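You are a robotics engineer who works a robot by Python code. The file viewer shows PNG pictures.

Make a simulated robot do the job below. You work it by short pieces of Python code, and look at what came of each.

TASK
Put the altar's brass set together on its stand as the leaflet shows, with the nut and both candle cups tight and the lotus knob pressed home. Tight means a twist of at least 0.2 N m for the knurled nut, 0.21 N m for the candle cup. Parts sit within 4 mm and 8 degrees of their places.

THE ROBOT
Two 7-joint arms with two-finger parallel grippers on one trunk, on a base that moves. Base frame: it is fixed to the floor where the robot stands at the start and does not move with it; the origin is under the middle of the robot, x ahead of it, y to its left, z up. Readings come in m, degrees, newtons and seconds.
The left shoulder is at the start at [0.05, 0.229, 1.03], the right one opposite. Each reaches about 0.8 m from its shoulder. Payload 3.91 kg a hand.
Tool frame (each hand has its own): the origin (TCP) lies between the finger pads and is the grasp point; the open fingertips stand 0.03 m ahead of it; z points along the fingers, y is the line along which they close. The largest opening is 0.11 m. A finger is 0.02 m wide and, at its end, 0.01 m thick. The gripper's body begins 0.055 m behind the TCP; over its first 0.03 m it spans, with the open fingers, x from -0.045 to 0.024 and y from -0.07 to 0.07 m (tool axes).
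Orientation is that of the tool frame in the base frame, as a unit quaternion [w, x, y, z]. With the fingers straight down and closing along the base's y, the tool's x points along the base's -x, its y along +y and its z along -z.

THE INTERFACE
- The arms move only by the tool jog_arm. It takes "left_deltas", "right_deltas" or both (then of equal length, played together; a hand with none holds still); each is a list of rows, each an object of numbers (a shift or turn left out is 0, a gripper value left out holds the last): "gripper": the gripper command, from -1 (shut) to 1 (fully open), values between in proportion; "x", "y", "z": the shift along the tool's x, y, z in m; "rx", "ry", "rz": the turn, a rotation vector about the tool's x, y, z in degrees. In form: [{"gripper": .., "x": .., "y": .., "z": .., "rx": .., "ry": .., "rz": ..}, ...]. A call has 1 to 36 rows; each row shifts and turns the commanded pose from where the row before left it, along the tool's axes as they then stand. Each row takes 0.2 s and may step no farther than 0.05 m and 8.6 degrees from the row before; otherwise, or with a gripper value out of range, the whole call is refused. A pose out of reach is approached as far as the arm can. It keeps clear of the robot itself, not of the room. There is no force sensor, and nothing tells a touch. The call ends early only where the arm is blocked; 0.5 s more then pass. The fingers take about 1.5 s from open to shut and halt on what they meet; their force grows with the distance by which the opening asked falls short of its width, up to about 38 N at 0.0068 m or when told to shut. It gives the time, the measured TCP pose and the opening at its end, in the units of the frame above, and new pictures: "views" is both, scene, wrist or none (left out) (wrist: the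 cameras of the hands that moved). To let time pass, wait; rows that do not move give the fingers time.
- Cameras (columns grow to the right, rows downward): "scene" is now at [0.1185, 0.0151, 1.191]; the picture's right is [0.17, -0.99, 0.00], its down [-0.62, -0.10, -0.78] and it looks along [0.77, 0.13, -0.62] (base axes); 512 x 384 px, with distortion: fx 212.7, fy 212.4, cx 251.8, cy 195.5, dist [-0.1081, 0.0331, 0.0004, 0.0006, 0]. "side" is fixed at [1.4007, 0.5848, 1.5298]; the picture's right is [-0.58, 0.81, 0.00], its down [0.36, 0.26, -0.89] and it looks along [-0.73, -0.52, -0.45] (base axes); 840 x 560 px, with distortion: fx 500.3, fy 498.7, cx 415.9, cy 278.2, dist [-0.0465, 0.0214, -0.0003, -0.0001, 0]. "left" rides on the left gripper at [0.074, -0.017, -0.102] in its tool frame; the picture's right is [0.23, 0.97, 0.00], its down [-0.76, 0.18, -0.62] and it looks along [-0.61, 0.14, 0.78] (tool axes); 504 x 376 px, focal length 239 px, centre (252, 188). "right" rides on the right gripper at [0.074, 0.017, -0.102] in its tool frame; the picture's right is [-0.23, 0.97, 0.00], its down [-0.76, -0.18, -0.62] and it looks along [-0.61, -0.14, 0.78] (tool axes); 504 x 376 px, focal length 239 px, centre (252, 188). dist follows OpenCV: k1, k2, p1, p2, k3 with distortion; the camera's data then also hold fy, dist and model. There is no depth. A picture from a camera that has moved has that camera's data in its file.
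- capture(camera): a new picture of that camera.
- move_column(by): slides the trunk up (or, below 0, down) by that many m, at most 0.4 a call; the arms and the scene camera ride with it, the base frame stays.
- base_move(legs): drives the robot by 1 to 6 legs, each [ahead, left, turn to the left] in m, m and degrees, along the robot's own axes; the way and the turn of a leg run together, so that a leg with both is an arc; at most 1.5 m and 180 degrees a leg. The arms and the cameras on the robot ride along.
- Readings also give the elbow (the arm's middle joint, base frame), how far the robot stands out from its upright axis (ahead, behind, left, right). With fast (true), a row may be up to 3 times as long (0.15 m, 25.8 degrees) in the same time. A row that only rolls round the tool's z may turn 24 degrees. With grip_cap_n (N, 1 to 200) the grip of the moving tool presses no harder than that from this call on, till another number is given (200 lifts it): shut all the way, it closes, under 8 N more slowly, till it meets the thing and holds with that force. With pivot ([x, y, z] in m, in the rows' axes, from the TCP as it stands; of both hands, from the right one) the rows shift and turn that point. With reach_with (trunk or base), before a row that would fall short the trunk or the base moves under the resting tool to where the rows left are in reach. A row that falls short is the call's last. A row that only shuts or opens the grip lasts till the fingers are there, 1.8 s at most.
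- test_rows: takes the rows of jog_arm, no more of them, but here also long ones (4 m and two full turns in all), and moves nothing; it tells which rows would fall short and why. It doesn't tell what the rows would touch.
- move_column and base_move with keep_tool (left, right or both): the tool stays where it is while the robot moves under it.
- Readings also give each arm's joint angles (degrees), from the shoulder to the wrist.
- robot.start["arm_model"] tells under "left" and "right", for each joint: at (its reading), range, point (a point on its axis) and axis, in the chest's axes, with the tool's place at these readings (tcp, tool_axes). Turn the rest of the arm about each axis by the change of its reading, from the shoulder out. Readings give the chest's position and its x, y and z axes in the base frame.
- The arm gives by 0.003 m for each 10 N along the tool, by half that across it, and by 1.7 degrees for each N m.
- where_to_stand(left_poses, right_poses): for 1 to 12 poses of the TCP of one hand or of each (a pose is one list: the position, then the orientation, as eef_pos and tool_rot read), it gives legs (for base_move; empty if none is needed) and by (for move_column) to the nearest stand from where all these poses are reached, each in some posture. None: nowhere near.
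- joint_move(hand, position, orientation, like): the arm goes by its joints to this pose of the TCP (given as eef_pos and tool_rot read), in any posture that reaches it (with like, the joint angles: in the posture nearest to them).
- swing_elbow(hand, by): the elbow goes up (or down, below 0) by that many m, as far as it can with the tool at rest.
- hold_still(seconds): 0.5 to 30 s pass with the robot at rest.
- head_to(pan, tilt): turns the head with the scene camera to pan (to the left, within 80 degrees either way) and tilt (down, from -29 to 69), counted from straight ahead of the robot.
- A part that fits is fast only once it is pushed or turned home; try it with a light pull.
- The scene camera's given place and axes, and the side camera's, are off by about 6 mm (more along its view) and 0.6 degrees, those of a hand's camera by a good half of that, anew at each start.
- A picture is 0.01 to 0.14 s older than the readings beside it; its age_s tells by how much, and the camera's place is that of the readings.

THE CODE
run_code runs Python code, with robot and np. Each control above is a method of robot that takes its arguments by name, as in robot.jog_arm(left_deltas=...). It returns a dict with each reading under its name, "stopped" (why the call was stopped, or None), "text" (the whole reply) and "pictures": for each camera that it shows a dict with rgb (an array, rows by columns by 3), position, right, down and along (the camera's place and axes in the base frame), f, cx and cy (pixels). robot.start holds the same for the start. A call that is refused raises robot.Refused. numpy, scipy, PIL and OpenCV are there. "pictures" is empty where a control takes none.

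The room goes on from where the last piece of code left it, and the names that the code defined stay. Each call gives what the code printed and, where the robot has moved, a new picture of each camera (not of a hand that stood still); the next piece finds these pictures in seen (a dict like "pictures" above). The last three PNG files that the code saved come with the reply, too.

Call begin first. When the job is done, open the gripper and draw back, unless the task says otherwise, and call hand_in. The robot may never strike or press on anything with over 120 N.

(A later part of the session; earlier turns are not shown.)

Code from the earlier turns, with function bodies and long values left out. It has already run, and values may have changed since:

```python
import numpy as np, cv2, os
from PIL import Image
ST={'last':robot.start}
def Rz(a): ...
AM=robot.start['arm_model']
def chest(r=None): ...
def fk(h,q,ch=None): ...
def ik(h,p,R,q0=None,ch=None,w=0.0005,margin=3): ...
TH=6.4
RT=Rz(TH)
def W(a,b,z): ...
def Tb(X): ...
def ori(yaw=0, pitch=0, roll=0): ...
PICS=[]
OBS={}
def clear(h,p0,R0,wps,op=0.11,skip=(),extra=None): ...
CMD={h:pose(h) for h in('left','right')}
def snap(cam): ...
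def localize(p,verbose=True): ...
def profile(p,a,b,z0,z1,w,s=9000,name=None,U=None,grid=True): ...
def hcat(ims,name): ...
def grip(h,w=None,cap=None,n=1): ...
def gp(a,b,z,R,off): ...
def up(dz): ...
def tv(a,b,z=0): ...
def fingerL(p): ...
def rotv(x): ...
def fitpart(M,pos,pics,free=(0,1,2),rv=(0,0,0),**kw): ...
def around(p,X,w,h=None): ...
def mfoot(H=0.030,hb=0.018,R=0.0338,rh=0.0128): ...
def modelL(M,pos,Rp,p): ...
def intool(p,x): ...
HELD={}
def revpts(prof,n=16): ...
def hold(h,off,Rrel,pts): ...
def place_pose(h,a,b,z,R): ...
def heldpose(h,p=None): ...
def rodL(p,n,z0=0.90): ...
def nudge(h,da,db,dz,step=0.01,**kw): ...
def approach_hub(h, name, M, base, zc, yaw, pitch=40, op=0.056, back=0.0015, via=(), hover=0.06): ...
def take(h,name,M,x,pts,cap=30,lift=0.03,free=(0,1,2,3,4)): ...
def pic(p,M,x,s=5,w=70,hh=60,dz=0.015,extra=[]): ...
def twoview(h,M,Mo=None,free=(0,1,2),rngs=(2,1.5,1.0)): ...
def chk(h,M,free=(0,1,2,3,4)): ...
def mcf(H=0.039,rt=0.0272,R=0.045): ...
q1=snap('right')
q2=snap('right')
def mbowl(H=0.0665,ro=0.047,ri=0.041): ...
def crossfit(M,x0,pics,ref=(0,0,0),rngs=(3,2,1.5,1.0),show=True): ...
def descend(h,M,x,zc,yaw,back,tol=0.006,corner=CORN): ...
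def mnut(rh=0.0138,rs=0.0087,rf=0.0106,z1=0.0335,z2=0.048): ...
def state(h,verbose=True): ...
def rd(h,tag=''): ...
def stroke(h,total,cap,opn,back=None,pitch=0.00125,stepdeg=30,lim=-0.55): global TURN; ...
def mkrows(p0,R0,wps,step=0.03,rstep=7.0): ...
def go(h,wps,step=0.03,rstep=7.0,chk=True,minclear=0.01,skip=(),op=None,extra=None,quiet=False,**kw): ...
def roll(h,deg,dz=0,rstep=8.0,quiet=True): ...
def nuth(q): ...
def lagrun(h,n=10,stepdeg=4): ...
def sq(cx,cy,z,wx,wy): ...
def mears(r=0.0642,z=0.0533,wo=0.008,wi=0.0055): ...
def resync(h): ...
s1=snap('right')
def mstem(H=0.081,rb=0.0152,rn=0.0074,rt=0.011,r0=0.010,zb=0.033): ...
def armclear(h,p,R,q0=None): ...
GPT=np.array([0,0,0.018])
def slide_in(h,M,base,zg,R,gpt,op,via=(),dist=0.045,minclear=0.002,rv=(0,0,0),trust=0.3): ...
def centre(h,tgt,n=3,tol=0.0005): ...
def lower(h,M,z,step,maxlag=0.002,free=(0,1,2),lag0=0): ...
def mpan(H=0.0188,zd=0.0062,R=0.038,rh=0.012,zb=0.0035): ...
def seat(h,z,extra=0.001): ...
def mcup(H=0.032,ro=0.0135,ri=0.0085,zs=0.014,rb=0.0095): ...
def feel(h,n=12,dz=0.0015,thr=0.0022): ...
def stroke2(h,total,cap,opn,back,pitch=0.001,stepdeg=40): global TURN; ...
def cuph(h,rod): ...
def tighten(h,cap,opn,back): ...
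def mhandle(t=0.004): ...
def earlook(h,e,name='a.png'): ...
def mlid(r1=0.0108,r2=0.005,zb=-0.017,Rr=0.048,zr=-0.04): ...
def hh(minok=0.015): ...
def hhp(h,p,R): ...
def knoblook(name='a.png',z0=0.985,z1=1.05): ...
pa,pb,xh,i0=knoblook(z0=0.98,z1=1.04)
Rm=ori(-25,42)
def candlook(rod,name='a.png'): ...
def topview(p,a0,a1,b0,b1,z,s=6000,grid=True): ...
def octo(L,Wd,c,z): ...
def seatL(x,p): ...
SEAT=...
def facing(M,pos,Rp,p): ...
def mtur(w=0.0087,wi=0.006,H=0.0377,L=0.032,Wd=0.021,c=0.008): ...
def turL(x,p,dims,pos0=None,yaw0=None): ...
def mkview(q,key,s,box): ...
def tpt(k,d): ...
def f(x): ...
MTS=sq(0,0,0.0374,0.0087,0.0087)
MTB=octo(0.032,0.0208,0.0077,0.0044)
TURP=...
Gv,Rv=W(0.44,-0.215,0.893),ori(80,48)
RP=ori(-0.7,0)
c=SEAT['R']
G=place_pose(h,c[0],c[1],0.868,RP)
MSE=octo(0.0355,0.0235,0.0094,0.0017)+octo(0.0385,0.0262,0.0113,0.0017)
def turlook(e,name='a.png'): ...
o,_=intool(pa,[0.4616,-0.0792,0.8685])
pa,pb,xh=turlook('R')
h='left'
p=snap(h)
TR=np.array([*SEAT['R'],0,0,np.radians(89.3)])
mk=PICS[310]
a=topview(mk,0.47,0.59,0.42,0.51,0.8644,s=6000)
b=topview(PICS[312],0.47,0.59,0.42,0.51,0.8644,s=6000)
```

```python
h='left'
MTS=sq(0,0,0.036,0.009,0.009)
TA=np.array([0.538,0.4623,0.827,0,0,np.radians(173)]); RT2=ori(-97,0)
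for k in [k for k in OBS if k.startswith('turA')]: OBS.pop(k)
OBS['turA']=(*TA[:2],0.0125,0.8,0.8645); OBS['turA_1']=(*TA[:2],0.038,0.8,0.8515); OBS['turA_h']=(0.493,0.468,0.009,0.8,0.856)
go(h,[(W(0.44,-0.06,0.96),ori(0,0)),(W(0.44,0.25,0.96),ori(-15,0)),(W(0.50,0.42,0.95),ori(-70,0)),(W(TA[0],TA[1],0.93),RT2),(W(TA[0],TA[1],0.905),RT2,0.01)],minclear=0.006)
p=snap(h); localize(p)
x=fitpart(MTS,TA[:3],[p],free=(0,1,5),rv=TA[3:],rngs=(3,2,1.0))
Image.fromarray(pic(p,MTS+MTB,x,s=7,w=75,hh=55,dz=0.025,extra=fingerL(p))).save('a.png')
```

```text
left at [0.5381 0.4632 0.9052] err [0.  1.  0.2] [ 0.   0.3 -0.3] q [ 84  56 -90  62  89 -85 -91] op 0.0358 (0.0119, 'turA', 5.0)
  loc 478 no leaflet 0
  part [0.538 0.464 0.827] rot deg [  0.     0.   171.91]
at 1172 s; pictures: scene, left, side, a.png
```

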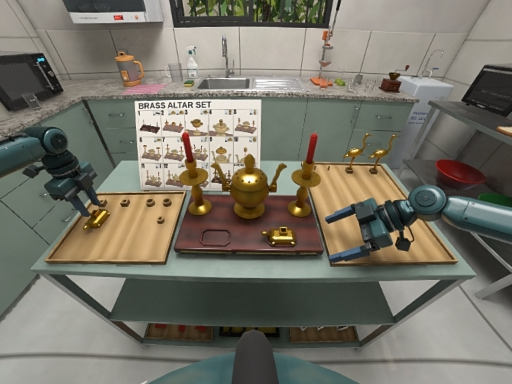

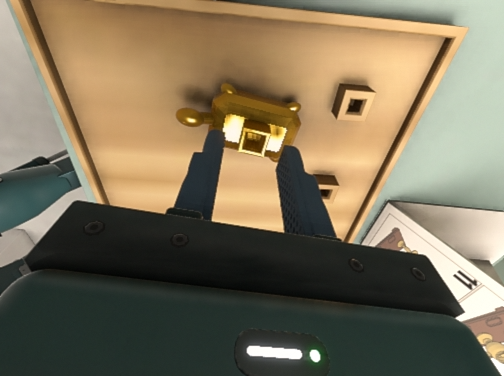

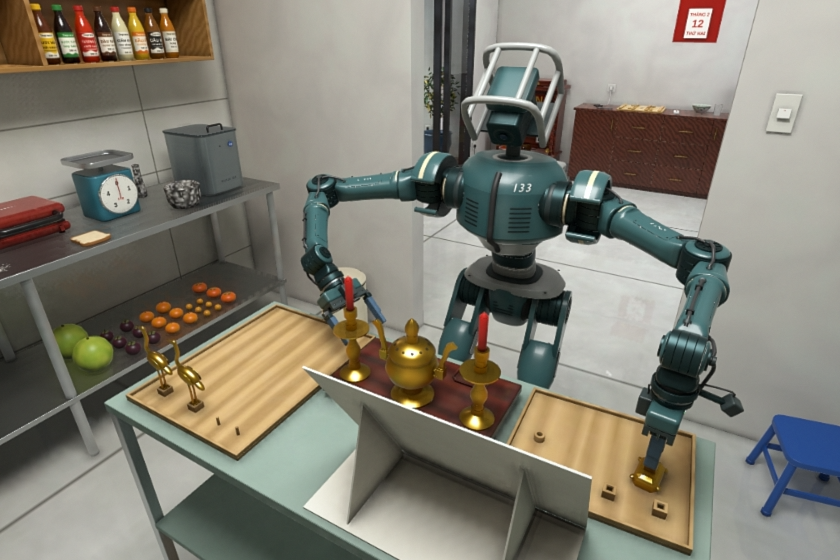

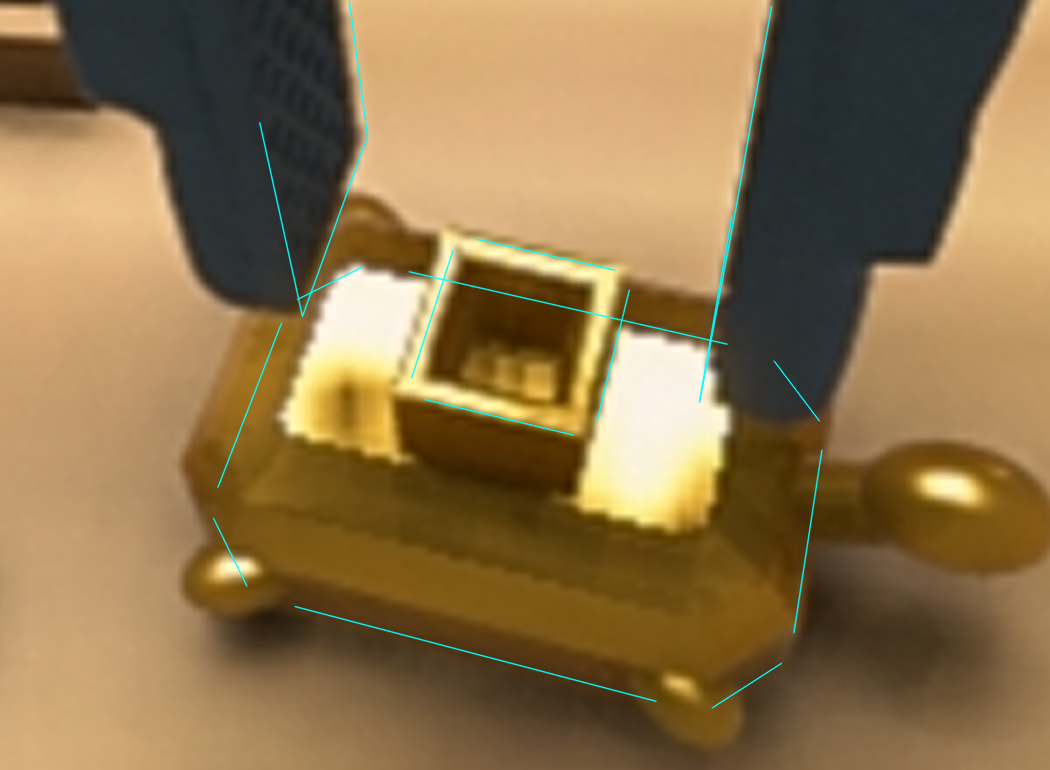

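```python
h='left'
roll(h,0.8)
nudge(h,0,-0.0003,0.8838-Tb(CMD[h][0])[2],step=0.005)
grip(h,None,cap=32)
for k in [k for k in OBS if k.startswith('turA')]: OBS.pop(k)
nudge(h,0,0,0.006,step=0.002); nudge(h,0,0,0.04,step=0.008)
p=snap(h); RT2=CMD[h][1].copy()
hold(h,[-0.001,0,0.056],ori(0,0).T@RT@Rz(-90),TURP); xh=heldpose(h,p); print(xh[:3],np.degrees(xh[5]))
x=fitpart(MTS,xh[:3],[p],free=(0,1),rv=xh[3:],rngs=(2,1.0)); print(intool(p,x)[0])
i0=pic(p,MTS+MTB,xh,s=5,w=85,hh=60,dz=0.025,extra=fingerL(p))
Image.fromarray(i0).save('c.png')
Gv,Rv=W(0.425,-0.045,0.93),ori(80,45); print(armclear('right',Gv,Rv))
go('right',[(W(0.43,-0.21,0.94),Rv),(Gv,Rv)],minclear=0.01)
RP=ori(-0.7,0); c=SEAT['L']
G=place_pose(h,c[0],c[1],0.864,RP); print(hhp(h,G,RP),hhp(h,G-up(0.015),RP),hhp(h,G+up(0.03),RP),armclear(h,G-up(0.015),RP))
Rm=ori(-45,0)
go(h,[(place_pose(h,0.52,0.44,0.885,RT2),RT2),(place_pose(h,0.47,0.34,0.885,Rm),Rm),(place_pose(h,0.45,0.24,0.885,RP),RP),(place_pose(h,c[0]-0.005,c[1],0.885,RP),RP),(G,RP,0.008)],extra=HELD[h]['ex'],minclear=0.008)
pa,pb,xh=turlook('L')
Image.fromarray(profile(pb,c[0],c[1]-0.032,0.84,0.91,0.04,s=10000,U=(1,0,0))).save('b.png')
```

```text
left at [0.5362 0.4627 0.8823] err [-1.8  0.8 -1.5] [0.  0.3 0.2] q [ 84  55 -93  61  91 -82 -92] op 0.0358 
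left opening 0.0187
left at [0.5385 0.4628 0.8873] err [ 0.5  0.8 -2.5] [0.  0.3 0.2] q [ 84  56 -93  61  91 -82 -92] op 0.0187 
left at [0.5372 0.462  0.93  ] err [-0.8  0.   0.2] [0.  0.3 0.2] q [ 88  56 -91  62  90 -88 -91] op 0.0187 
[0.5368 0.461  0.874 ] 172.46545810269026
Traceback (most recent call last):
  File "code157", line 10, in <module>
    x=fitpart(MTS,xh[:3],[p],free=(0,1),rv=xh[3:],rngs=(2,1.0)); print(intool(p,x)[0])
  File "code30", line 19, in fitpart
    x=fitcurve(lambda x,p:modelL(M,x[:3],rotv(x[3:]*20),p),[*pos,*(np.array(rv)/20)],pics,free=list(free),verbose=False,**kw)
  File "code16", line 42, in fitcurve
    s=least_squares(f,x[free],loss='cauchy',f_scale=max(0.25,rng/5),x_scale=0.001); x[free]=s.x
  File "code16", line 41, in f
    return np.concatenate(out)
           ~~~~~~~~~~~~~~^^^^^
ValueError: need at least one array to concatenate
at 1177 s; pictures: scene, left, side
```

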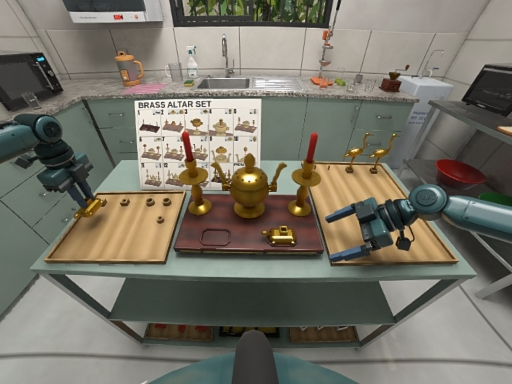

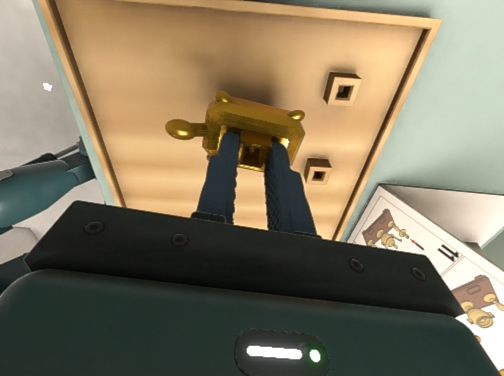

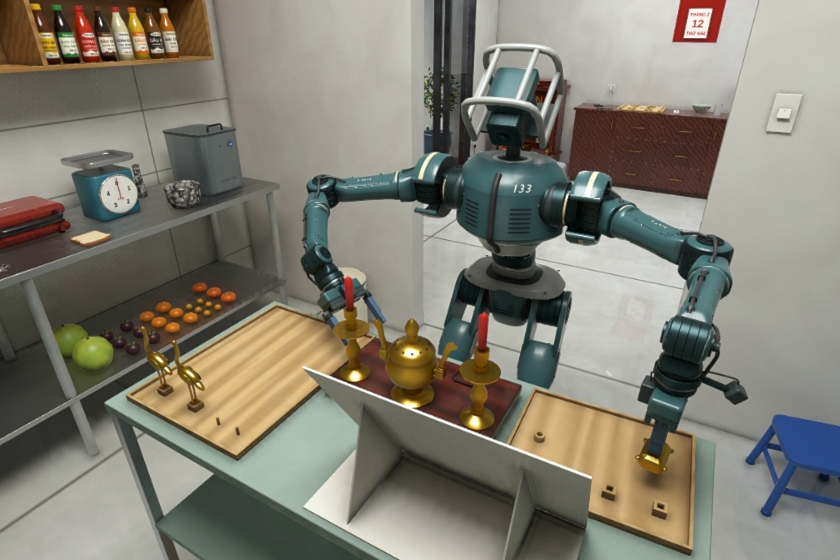

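```python
h='left'
hold(h,[0.0,0,0.056],ori(0,0).T@RT@Rz(-90),TURP); xh=heldpose(h,p)
Image.fromarray(pic(p,MTS+MTB,xh,s=5,w=85,hh=60,dz=0.025,extra=fingerL(p))).save('c.png')
Gv,Rv=W(0.425,-0.045,0.93),ori(80,45); print(armclear('right',Gv,Rv))
go('right',[(W(0.43,-0.21,0.94),Rv),(Gv,Rv)],minclear=0.01)
RP=ori(-0.7,0); c=SEAT['L']
G=place_pose(h,c[0],c[1],0.864,RP); print(hhp(h,G,RP),hhp(h,G-up(0.015),RP),hhp(h,G+up(0.03),RP),armclear(h,G-up(0.015),RP))
Rm=ori(-45,0)
go(h,[(place_pose(h,0.52,0.44,0.885,RT2),RT2),(place_pose(h,0.47,0.34,0.885,Rm),Rm),(place_pose(h,0.45,0.24,0.885,RP),RP),(place_pose(h,c[0]-0.005,c[1],0.885,RP),RP),(G,RP,0.008)],extra=HELD[h]['ex'],minclear=0.008)
pa,pb,xh=turlook('L')
Image.fromarray(profile(pb,c[0],c[1]-0.032,0.84,0.91,0.04,s=10000,U=(1,0,0))).save('b.png'); print(Tb(pb['position']))
```

```text
(array([  88,   47, -102,  115,   98,  -35,  -20]), np.float64(0.0), [(np.float64(0.243), 'table'), (np.float64(0.105), 'candR')])
right at [ 0.4238 -0.0422  0.9295] err [-1.2  2.8 -0.5] [ 0.3  0.2 -0.1] q [  88   47 -102  115   97  -34  -20] op 0.1096 (0.0167, 'turR', 1.8)
0.072 0.065 0.074 (array([ 82,  29, -88,  96,  83, -89,  67]), np.float64(0.0), [(np.float64(0.211), 'table'), (np.float64(0.06), 'candL')])
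left at [0.4604 0.0915 0.92  ] err [-1.1  0.5 -0. ] [ 0.1 -0.1 -0.1] q [ 87  29 -92  97  87 -87  67] op 0.0187 (0.01, 'stand', 5.0)
  held [0.4605 0.0916 0.864 ] [  0.11  -0.12 -90.78] lag [-1.1  0.5 -0. ] None 13
[ 0.3871 -0.163   0.9457]
at 1185 s; pictures: scene, right, left, side, c.png, a.png, b.png
```

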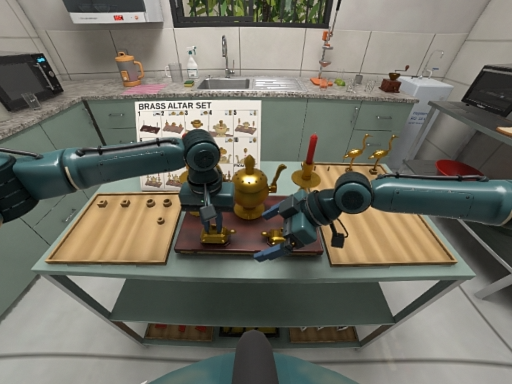

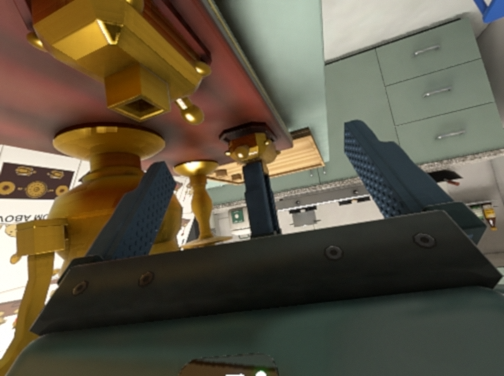

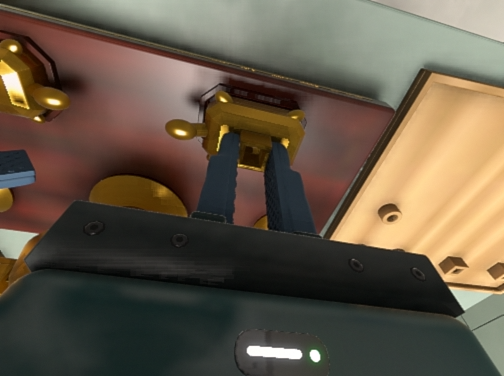

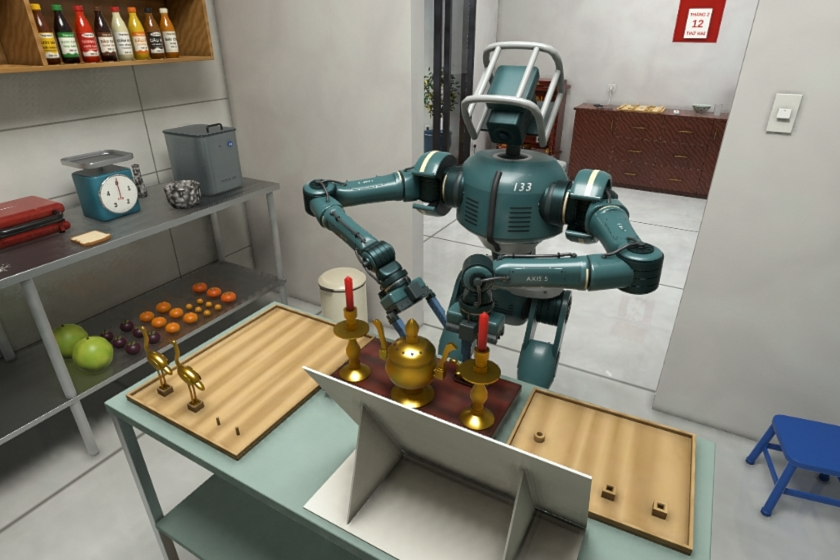

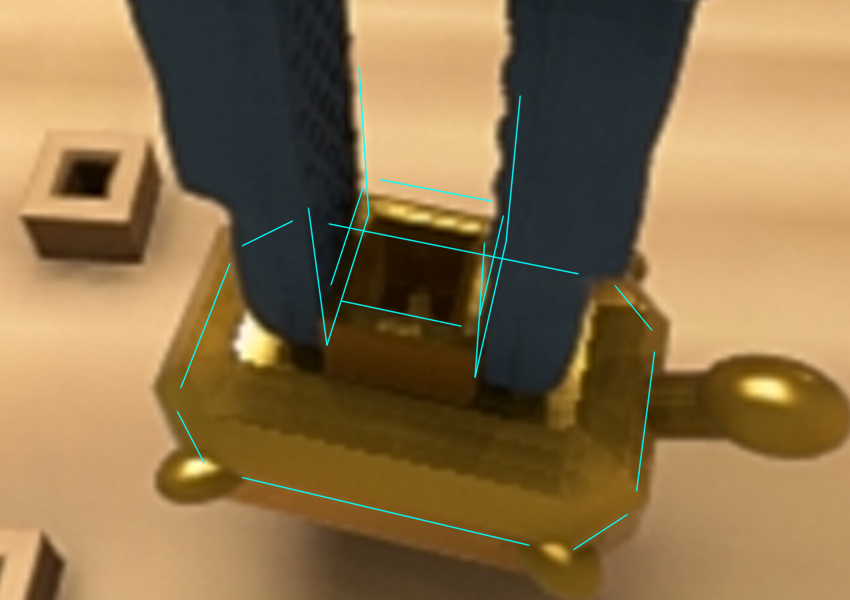

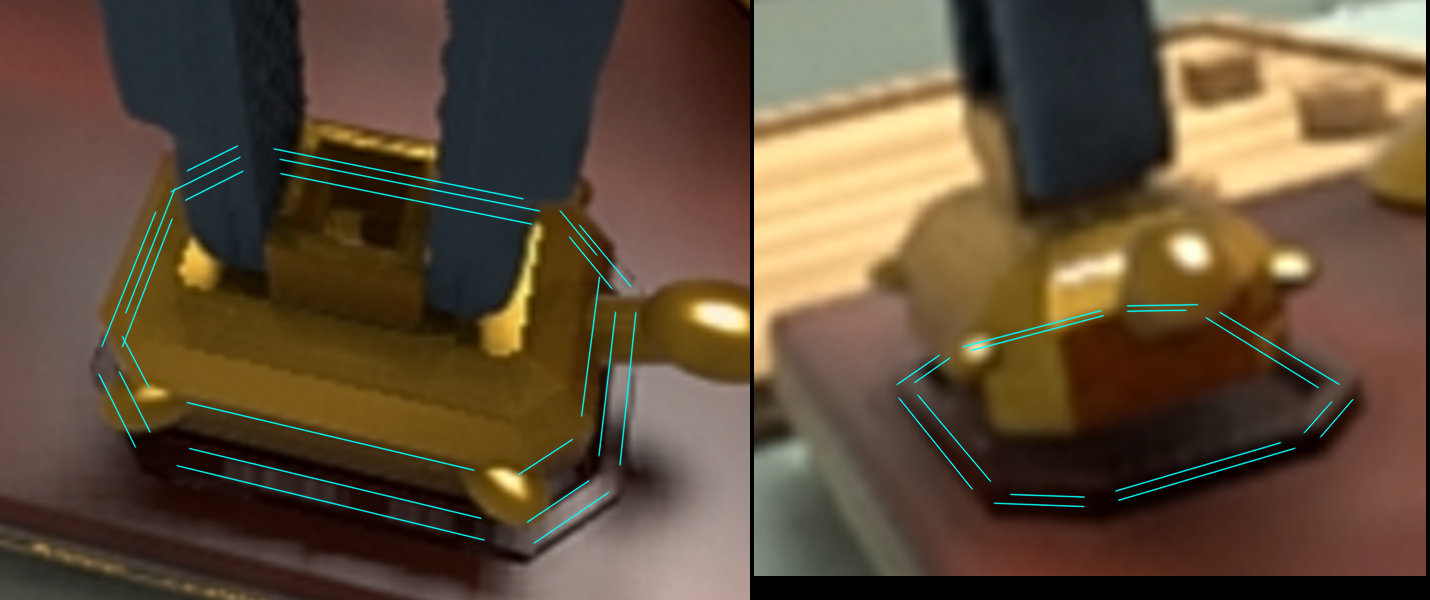

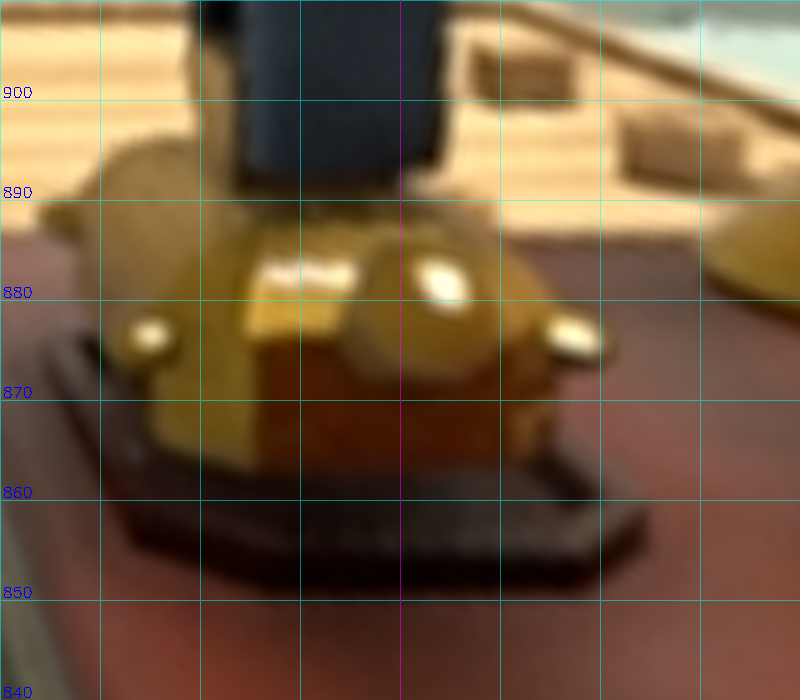

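```python
h='left'
o,_=intool(pa,[0.4596,0.0916,0.8645]); print(o); hold(h,o,HELD[h]['R'],TURP)
nudge(h,0.0017,-0.0005,-0.004,step=0.003)
pa,pb,xh=turlook('L')
Image.fromarray(profile(pb,c[0],c[1]-0.032,0.84,0.91,0.04,s=10000,U=(1,0,0))).save('b.png')
```

```text
[0.0009 0.     0.0555]
left at [0.4631 0.0899 0.9156] err [-0.1 -0.4 -0.4] [ 0.1 -0.1 -0.1] q [ 87  29 -92  96  87 -86  67] op 0.0187 
  held [0.4623 0.0901 0.8601] [  0.11  -0.12 -90.78] lag [-0.1 -0.4 -0.4] None 12
at 1186 s; pictures: scene, left, side, a.png, b.png
```

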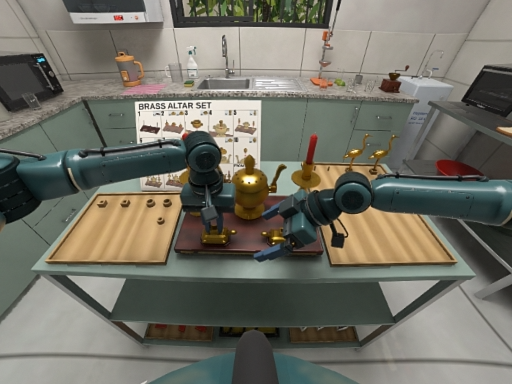

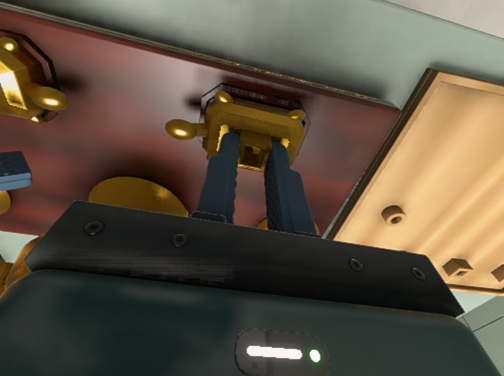

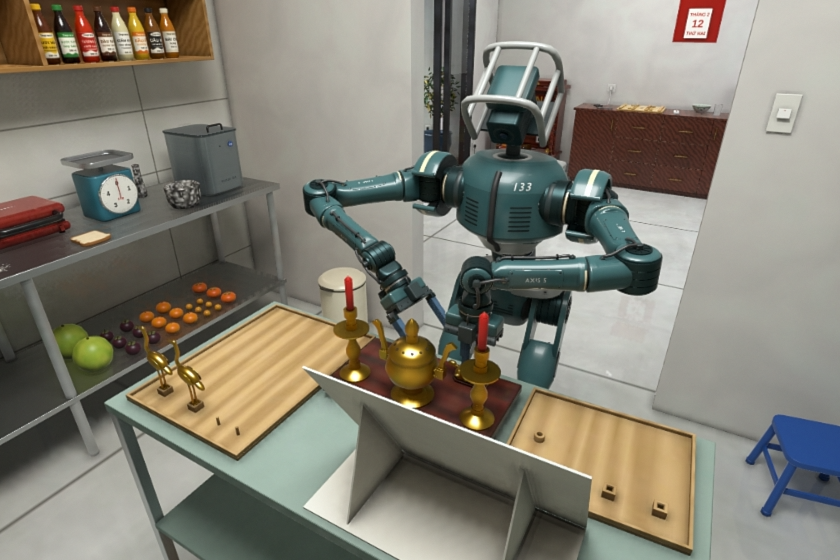

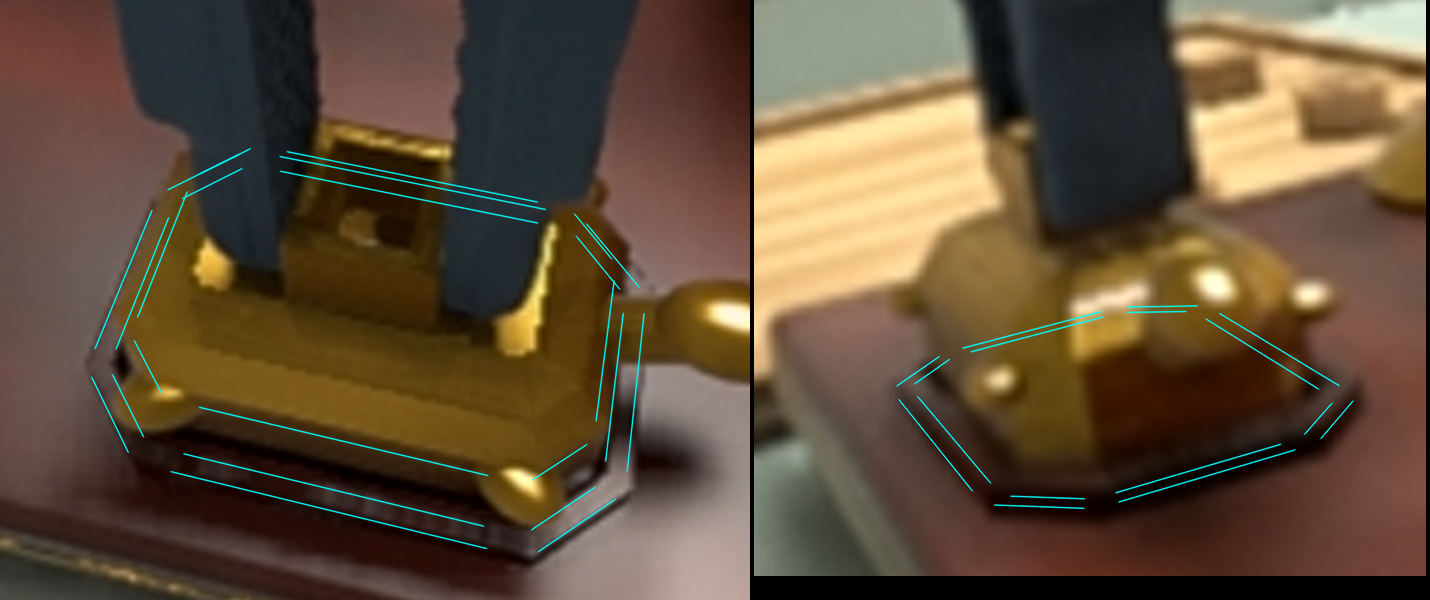

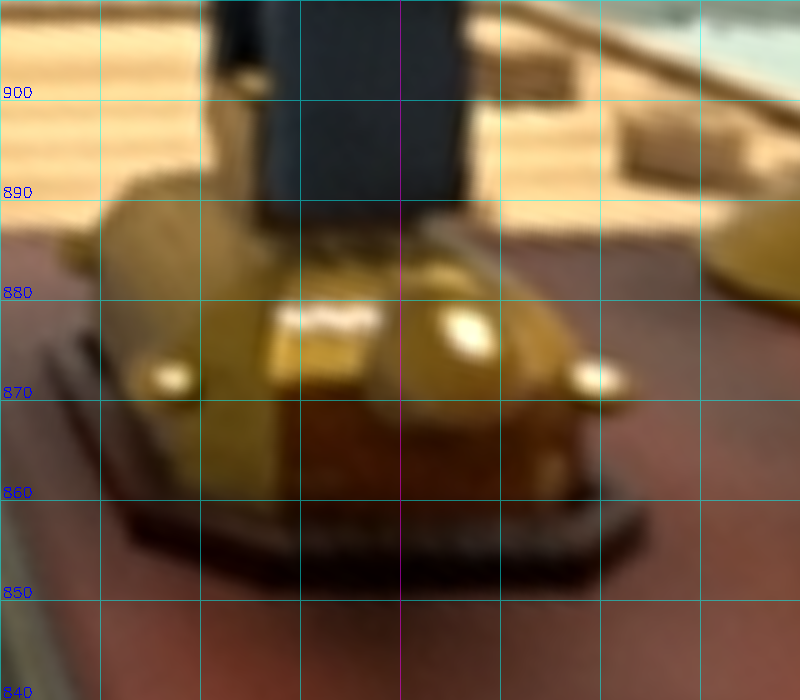

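```python
h='left'
for i in range(7):
    nudge(h,0,0,-0.0015,step=0.0015,quiet=True); p,x,lag,dr=state(h,False); print(np.round(x[:3]*1000,1),np.round(lag*1000,1),np.round(dr,2))
    if lag[2]>0.0028: break
pa,pb,xh=turlook('L')
Image.fromarray(profile(pb,c[0],c[1]-0.032,0.84,0.91,0.04,s=10000,U=(1,0,0))).save('b.png')
```

```text
[461.3  90.3 858.2] [-1.2 -0.2 -0.8] [ 0.11 -0.12 -0.13]
[461.3  92.2 856. ] [-1.   1.8 -1.5] [ 0.01 -0.   -0.13]
[462.1  90.9 854.6] [-0.3  0.5 -1.4] [-0.   -0.12 -0.13]
[461.9  90.7 854.1] [-0.4  0.3 -0.4] [ 0.01 -0.   -0.13]
[461.8  90.7 854.1] [-0.5  0.3  1.1] [ 0.01 -0.   -0.24]
[461.8  90.7 854. ] [-0.5  0.4  2.5] [-0.11  0.   -0.47]
[461.8  90.7 854. ] [-0.5  0.4  4. ] [-0.11  0.   -0.47]
  held [0.4618 0.0907 0.854 ] [ -0.11   0.01 -91.13] lag [-0.5  0.4  4. ] None 13
at 1189 s; pictures: scene, left, side, a.png, b.png
```

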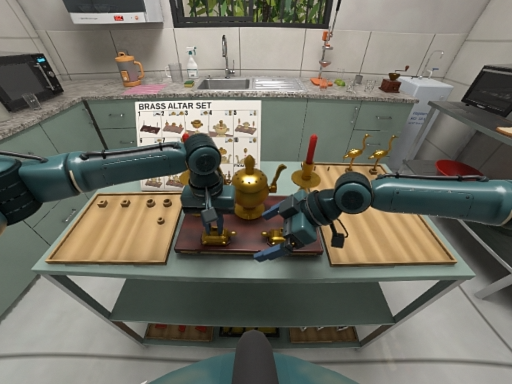

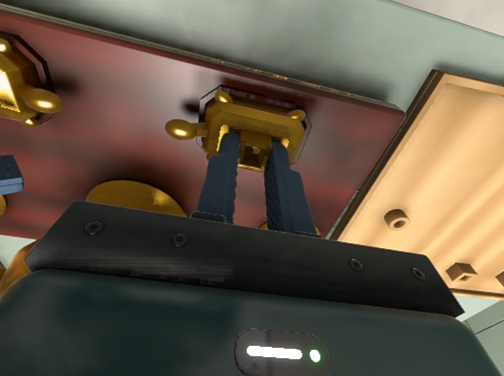

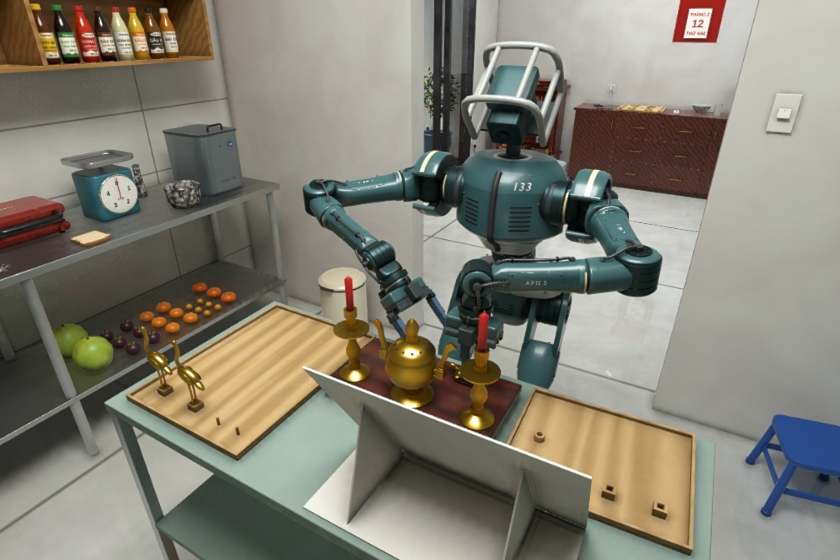

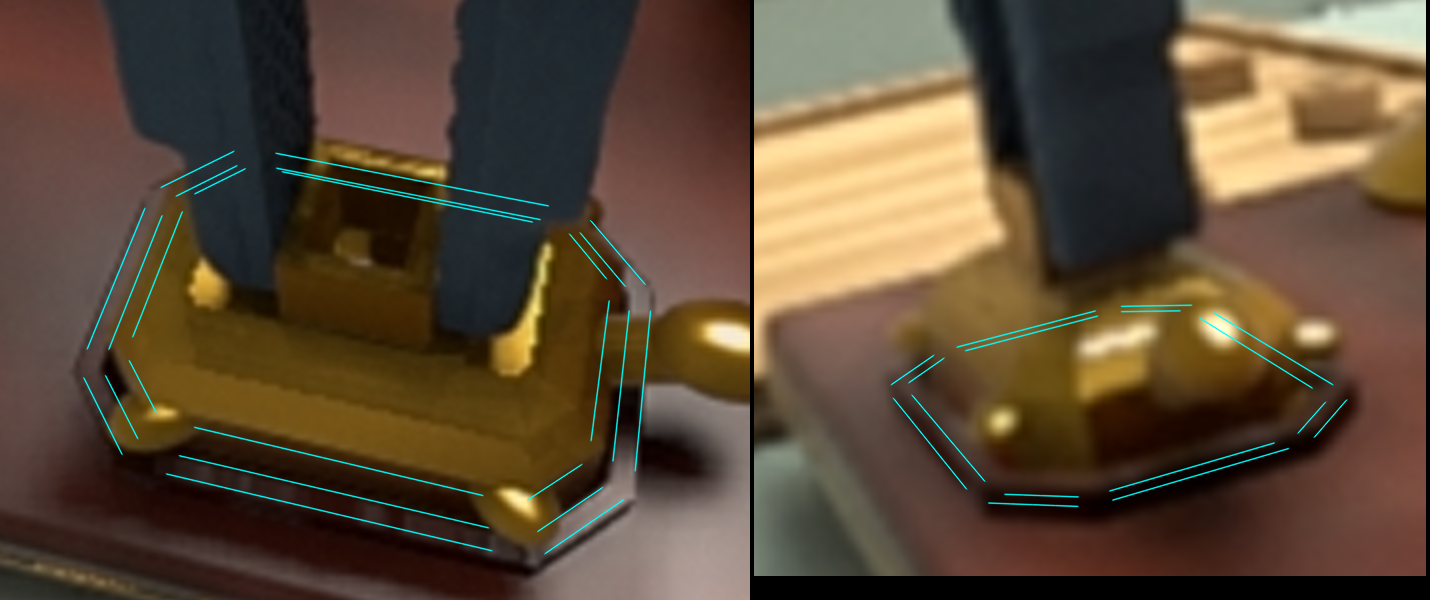

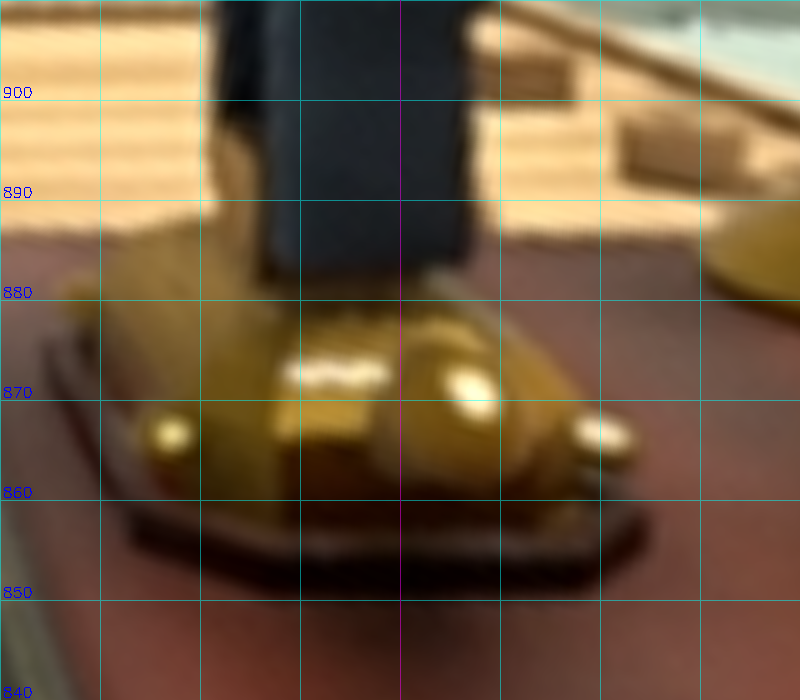

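```python
h='left'
nudge(h,0,0,0.003,step=0.0015); grip(h,0.036); nudge(h,0,0,0.03,step=0.008)
pL=snap(h); TL=np.array([*SEAT['L'],0,0,np.radians(-90.7)])
OBS['turL']=(*SEAT['L'][:2],0.0125,0.8,0.8915); OBS['turL_1']=(*SEAT['L'][:2],0.038,0.8,0.878); OBS['turL_h']=(0.461,0.045,0.009,0.8,0.883)
Image.fromarray(pic(pL,MTS+MSE,TL,s=6,w=85,hh=60,dz=0.02)).save('a.png')
go(h,[(W(0.44,0.20,0.97),ori(-20,10)),(W(0.44,0.28,0.98),ori(-50,35))],minclear=0.01)
grip(h,0.11)
h='right'
for b in(-0.3817,-0.4795):
    for pit in(50,58):
        R=ori(0,pit); G=gp(0.793,b,0.868,R,GPT); print(b,pit,armclear(h,G,R,q0=[60,50,-70,50,40,-30,0]))
for e in 'LR':
    for pit in(50,58):
        R=ori(0,pit); G=gp(*SEAT[e][:2],0.916,R,GPT); print(e,pit,armclear(h,G,R,q0=[76,33,-83,126,28,-90,83]))
print(AM['right']['range'])
print([(q['id'],np.round(Tb(q['position']),3).tolist()) for q in(q1,q2,s1)])
```

```text
left at [0.4626 0.0909 0.9095] err [-0.6  0.5  1. ] [-0.1 -0.1 -0.4] q [ 86  29 -92  96  86 -86  67] op 0.0187 
left opening 0.0355
left at [0.4624 0.0925 0.9384] err [-0.8  2.1 -0.1] [-0.1 -0.1 -0.4] q [ 88  29 -90  97  89 -90  67] op 0.0355 
left at [0.4392 0.2804 0.98  ] err [-0.8  0.4 -0. ] [-0.3 -0.  -0.1] q [ 80  80 -80 118  98 -57 -15] op 0.0355 (0.0177, 'turL', 0.0)
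left opening 0.1098
-0.3817 50 (array([ 75,  17, -59,   8,  79, -30, -22]), np.float64(0.0068), [(np.float64(0.177), 'table'), (np.float64(0.098), 'crane1_chest')])
-0.3817 58 (array([ 69,  21, -48,  17,  70, -23, -20]), np.float64(0.0), [(np.float64(0.152), 'table'), (np.float64(0.096), 'table')])
-0.4795 50 (array([ 74,  25, -55,   8,  87, -29, -35]), np.float64(0.0318), [(np.float64(0.177), 'table'), (np.float64(0.119), 'table')])
-0.4795 58 (array([ 72,  25, -55,   8, 101, -23, -47]), np.float64(0.0253), [(np.float64(0.167), 'table'), (np.float64(0.098), 'table')])
L 50 (array([  71,   -1,  -90,  101,   21, -101,   94]), np.float64(0.0), [(np.float64(0.134), 'stand'), (np.float64(0.133), 'turR_1')])
L 58 (array([  70,   -1,  -94,  102,   12, -102,   97]), np.float64(0.0), [(np.float64(0.129), 'stand'), (np.float64(0.127), 'turR_1')])
R 50 (array([ 69,  33, -89, 128,  20, -95,  91]), np.float64(0.0), [(np.float64(0.156), 'table'), (np.float64(0.155), 'turR_1')])
R 58 (array([ 68,  33, -93, 129,   8, -96,  93]), np.float64(0.0), [(np.float64(0.147), 'table'), (np.float64(0.148), 'turR_1')])
[[-66.0, 170.0], [-23.0, 147.0], [-147.0, 147.0], [2.0, 144.0], [-164.0, 164.0], [-115.0, 115.0], [-172.0, 172.0]]
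[(86, [0.569, -0.364, 1.109]), (87, [0.576, -0.224, 1.102]), (137, [0.576, -0.26, 0.94])]
at 1195 s; pictures: scene, left, side, a.png
```

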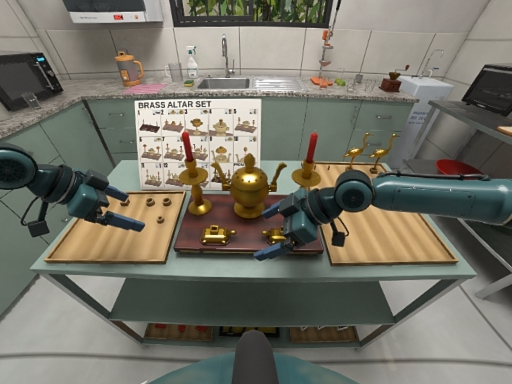

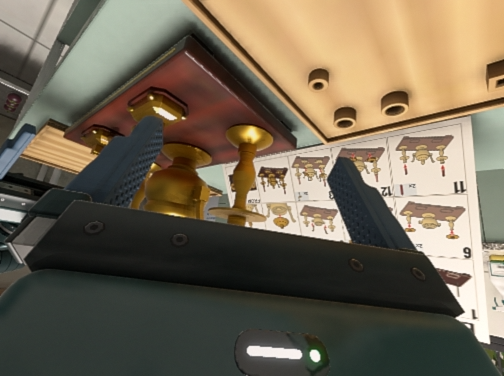

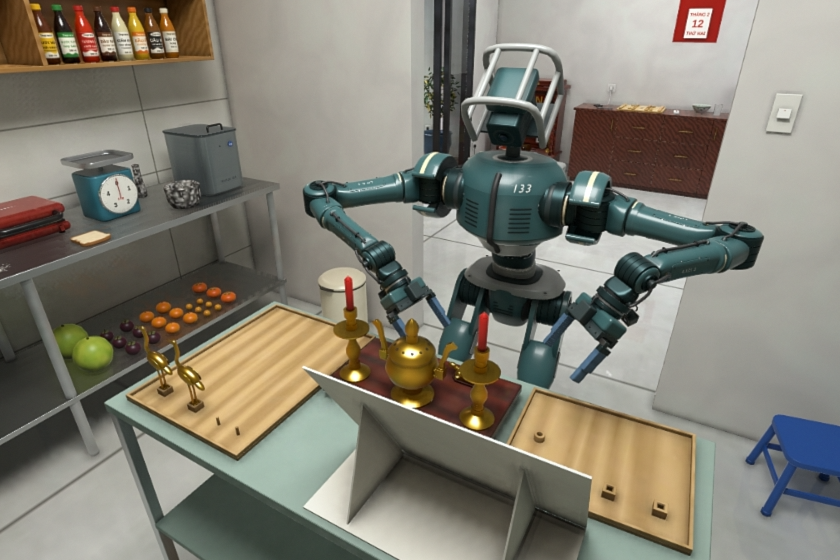

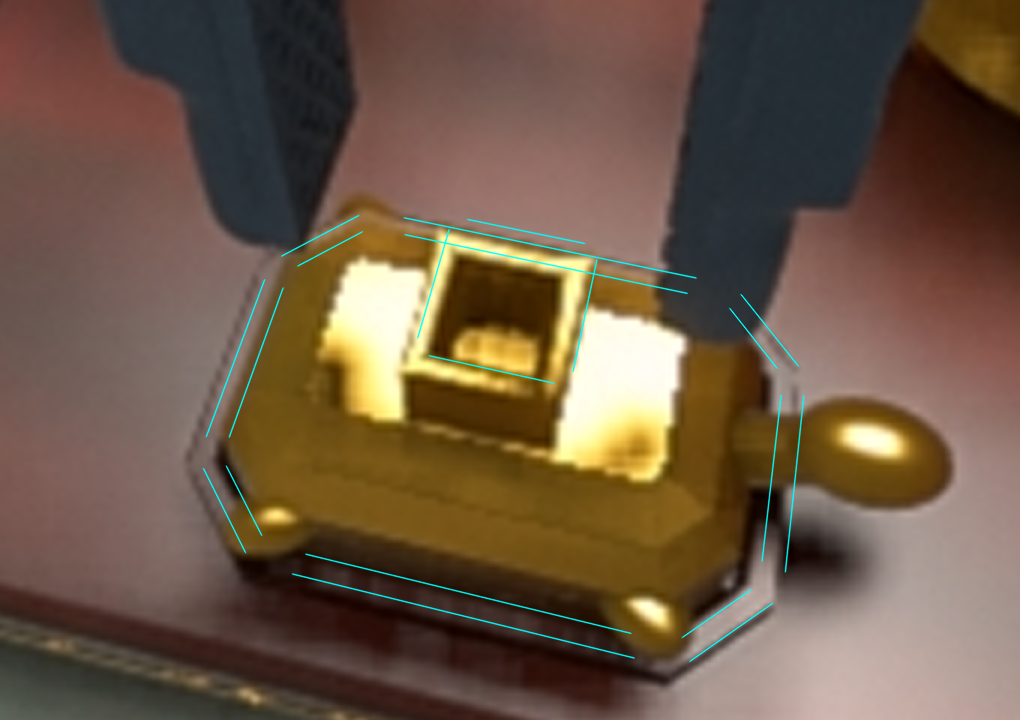

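```python
print(ST['last']['chest position'],ST['last']['stands out'],ST['last']['trunk travel left (down, up)'],ST['last']['robot x, y, heading'],TH)
ch=chest(); print(Tb(ch[0]),[Tb(q) for q in fk('right',np.array(ST['last']['right_joint angles']))[2]][:7])
for dv in[(0,0,-0.08),(0,0,-0.13),(0,0,-0.18),(0.02,0,-0.13),(0,-0.08,-0.13),(0,-0.15,-0.13)]:
    c2=(ch[0]+tv(*dv),)+tuple(ch[1:])
    for pit in(55,62):
        R=ori(0,pit); G=gp(0.793,-0.4795,0.868,R,GPT); q_,e1,e2=ik('right',G,R,[60,50,-70,50,40,-30,0],ch=c2); print(dv,pit,np.round(q_),round(e1,4))
```

```text
[0.1736, 0.0397, 1.1381] [0.507, 0.295, 0.594, 0.505] [-0.355, 0.148] [0.1747, 0.0405, 6.3] 6.4
[-0.0011 -0.0005  1.1381] [array([ 0.0488, -0.1651,  1.1381]), array([ 0.0488, -0.2295,  1.1381]), array([ 0.1123, -0.2974,  1.1357]), array([ 0.2748, -0.4423,  1.1253]), array([ 0.3276, -0.3625,  1.1037]), array([ 0.4007, -0.1765,  1.063 ]), array([ 0.4074, -0.138 ,  1.0243])]
(0, 0, -0.08) 55 [ 80.  26. -54.   8.  86. -33. -36.] 0.0146
(0, 0, -0.08) 62 [ 78.  26. -49.   8.  94. -28. -46.] 0.0078
(0, 0, -0.13) 55 [ 85.  26. -59.   8.  87. -37. -32.] 0.0112
(0, 0, -0.13) 62 [ 83.  27. -52.   8.  90. -32. -41.] 0.0031
(0, 0, -0.18) 55 [ 91.  27. -62.   8.  86. -41. -30.] 0.0109
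(0, 0, -0.18) 62 [ 88.  27. -55.   8.  88. -36. -36.] 0.0019
(0.02, 0, -0.13) 55 [ 81.  31. -46.  19.  71. -42. -25.] 0.0
(0.02, 0, -0.13) 62 [ 74.  37. -48.  32.  73. -35. -20.] 0.0
(0, -0.08, -0.13) 55 [ 79.  29. -54.  31.  63. -41.  -5.] 0.0
(0, -0.08, -0.13) 62 [ 74.  34. -56.  40.  61. -33.   2.] 0.0
(0, -0.15, -0.13) 55 [ 77.  28. -59.  43.  53. -44.  14.] 0.0
(0, -0.15, -0.13) 62 [ 73.  31. -59.  49.  46. -37.  21.] 0.0
at 1195 s; pictures: none, as the robot has not moved
```

```python
for dv in[(0,-0.08,-0.10),(0,-0.08,0)]:
    c2=(ch[0]+tv(*dv),)+tuple(ch[1:]); print(dv)
    for e in 'LR':
        R=ori(0,56); G=gp(*SEAT[e][:2],0.916,R,GPT); q_,e1,e2=ik('right',G,R,[76,33,-83,126,28,-90,83],ch=c2); print('  ',e,np.round(q_),round(e1,4),[Tb(v) for v in fk('right',q_,c2)[2][3:6:2]])
    for b in(-0.3817,-0.4795):
        R=ori(0,56); G=gp(0.793,b,0.868,R,GPT); q_,e1,e2=ik('right',G,R,[60,50,-70,50,40,-30,0],ch=c2); print('  ',b,np.round(q_),round(e1,4),[Tb(v) for v in fk('right',q_,c2)[2][3:6:2]])
a=profile(s1,0.793,-0.3817,0.815,1.0,0.06,s=5000,U=(0,-1,0)); b=profile(s1,0.793,-0.4795,0.815,1.0,0.06,s=5000,U=(0,-1,0)); hcat([a,b],'a.png')
```

```text
(0, -0.08, -0.1)
   L [  82.  -16.  -85.   88.   25. -105.   91.] 0.0 [array([ 0.338 , -0.2037,  0.9971]), array([0.2892, 0.0908, 1.0324])]
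   R [  80.   15.  -83.  122.   27. -108.   91.] 0.0 [array([ 0.349 , -0.3708,  0.987 ]), array([ 0.2871, -0.0802,  1.0324])]
   -0.3817 [ 74.  27. -60.  45.  47. -41.  21.] 0.0 [array([ 0.3249, -0.4336,  0.9683]), array([ 0.6206, -0.3818,  0.9844])]
   -0.4795 [ 76.  29. -54.  31.  64. -37.  -5.] 0.0 [array([ 0.3219, -0.4456,  0.9799]), array([ 0.6206, -0.4796,  0.9844])]
(0, -0.08, 0)
   L [ 70. -15. -93.  84.  15. -99.  96.] 0.0 [array([ 0.3246, -0.2077,  1.0377]), array([0.2892, 0.0908, 1.0324])]
   R [  69.   16.  -93.  118.   12. -101.   95.] 0.0 [array([ 0.3314, -0.3775,  1.0285]), array([ 0.2871, -0.0802,  1.0324])]
   -0.3817 [ 67.  21. -61.  33.  48. -27.  17.] 0.0 [array([ 0.3249, -0.4056,  1.0328]), array([ 0.6206, -0.3818,  0.9844])]
   -0.4795 [ 73.  19. -59.   8.  89. -24. -32.] 0.0041 [array([ 0.3371, -0.3949,  1.06  ]), array([ 0.6162, -0.4774,  0.9845])]
at 1195 s; pictures: a.png
```

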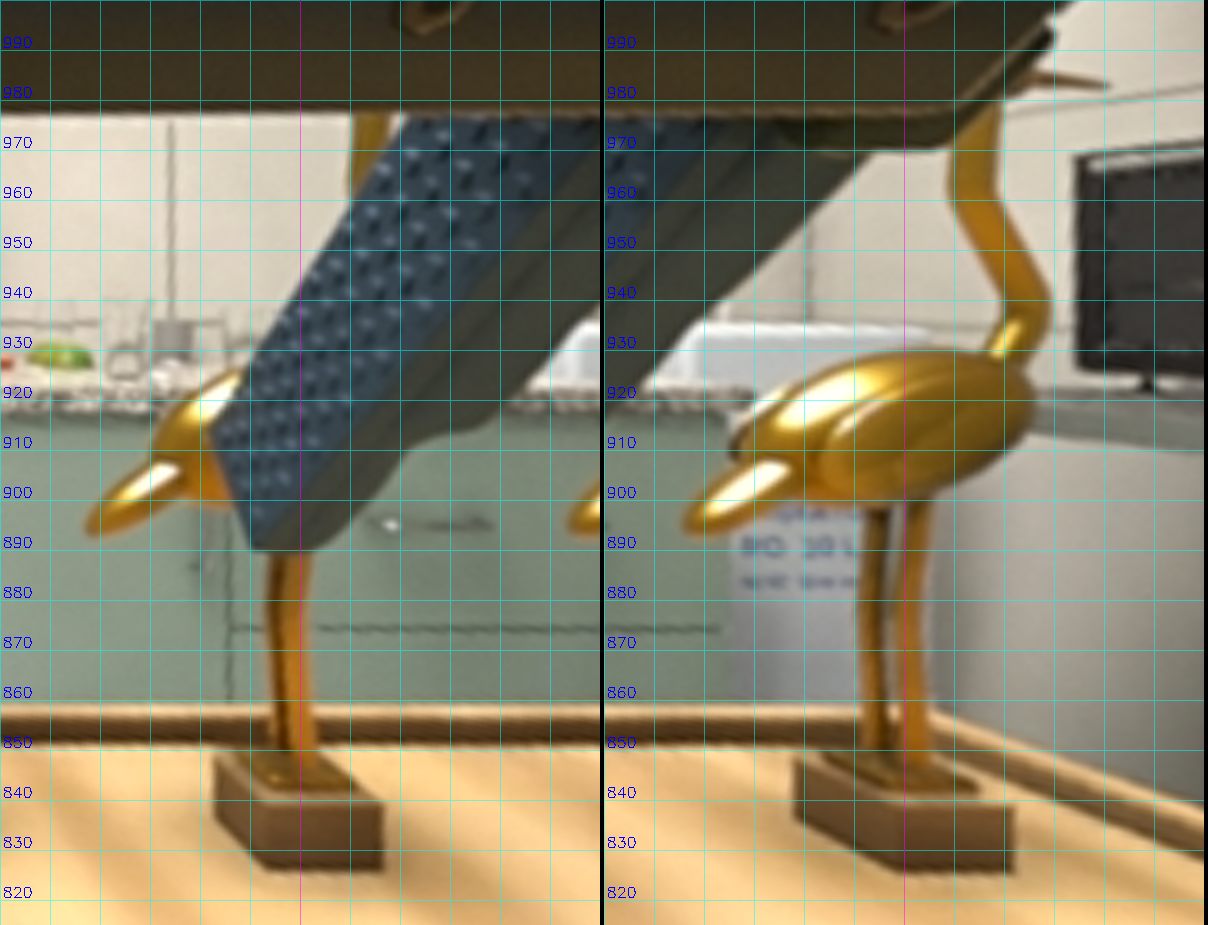

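```python
for h,q0s in(('right',[90,20,-85,90,85,-85,0]),('left',[88,20,-92,90,88,-85,0])):
    for e in 'LR':
        for yw in(-90,90):
            for th in(25,-25):
                R=ori(yw,th); G=gp(*SEAT[e][:2],0.962,R,(0,0,0.02)); q0=list(q0s); q0[6]=(60-yw) if h=='right' else (70+yw)
                a=armclear(h,G,R,q0=q0); print(h,e,yw,th,a[0],a[1],[(float(x),k) for x,k in a[2]],clear(h,G,R,[(G,R)],0.045))
```

```text
right L -90 25 [  93  -20  -91   50   84 -112  158] 0.0064 [(0.169, 'candR'), (0.066, 'candL')] (0.0254, 'cupL', 1.0)
right L -90 -25 [ 84  12 -79  86  90 -75 162] 0.0 [(0.177, 'candR'), (0.092, 'candR')] (0.0202, 'knobC', 0.0)
right L 90 25 [ 84  12 -79  86  90 -75 -18] 0.0 [(0.177, 'candR'), (0.092, 'candR')] (0.0253, 'knobC', 0.0)
right L 90 -25 [  93  -20  -91   50   84 -112  -22] 0.0065 [(0.169, 'candR'), (0.066, 'candL')] (0.0249, 'cupL', 1.0)
right R -90 25 [  97   12  -97   86   90 -109  162] 0.0 [(0.187, 'candR'), (0.093, 'knobC')] (0.026, 'knobC', 0.0)
right R -90 -25 [ 82  41 -77 102  98 -77 150] 0.0 [(0.221, 'table'), (0.061, 'candR')] (0.0236, 'cupR', 1.0)
right R 90 25 [ 82  41 -77 102  98 -77 -30] 0.0 [(0.221, 'table'), (0.061, 'candR')] (0.0245, 'cupR', 0.0)
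right R 90 -25 [  97   12  -97   86   90 -109  -18] 0.0 [(0.187, 'candR'), (0.093, 'knobC')] (0.0223, 'knobC', 1.0)
left L -90 25 [ 84  43 -80 102 100 -76 -32] 0.0 [(0.231, 'table'), (0.063, 'candL')] (0.0254, 'cupL', 1.0)
left L -90 -25 [ 100   13 -100   87   92 -107  -18] 0.0 [(0.196, 'candL'), (0.092, 'knobC')] (0.0202, 'knobC', 0.0)
left L 90 25 [ 100   13 -100   87   92 -107  162] 0.0 [(0.197, 'candL'), (0.092, 'knobC')] (0.0253, 'knobC', 0.0)
left L 90 -25 [ 84  43 -80 102 100 -76 148] 0.0 [(0.231, 'table'), (0.063, 'candL')] (0.0249, 'cupL', 1.0)
left R -90 25 [ 85  15 -82  88  93 -73 -18] 0.0 [(0.184, 'candL'), (0.093, 'knobC')] (0.026, 'knobC', 0.0)
left R -90 -25 [  95  -20  -96   49   89 -111  -23] 0.0 [(0.177, 'candL'), (0.061, 'candR')] (0.0236, 'cupR', 1.0)
left R 90 25 [  96  -20  -96   49   90 -110  157] 0.0 [(0.178, 'candL'), (0.061, 'candR')] (0.0245, 'cupR', 0.0)
left R 90 -25 [ 85  15 -82  88  93 -73 162] 0.0 [(0.184, 'candL'), (0.093, 'knobC')] (0.0223, 'knobC', 1.0)
at 1195 s; pictures: none, as the robot has not moved
```

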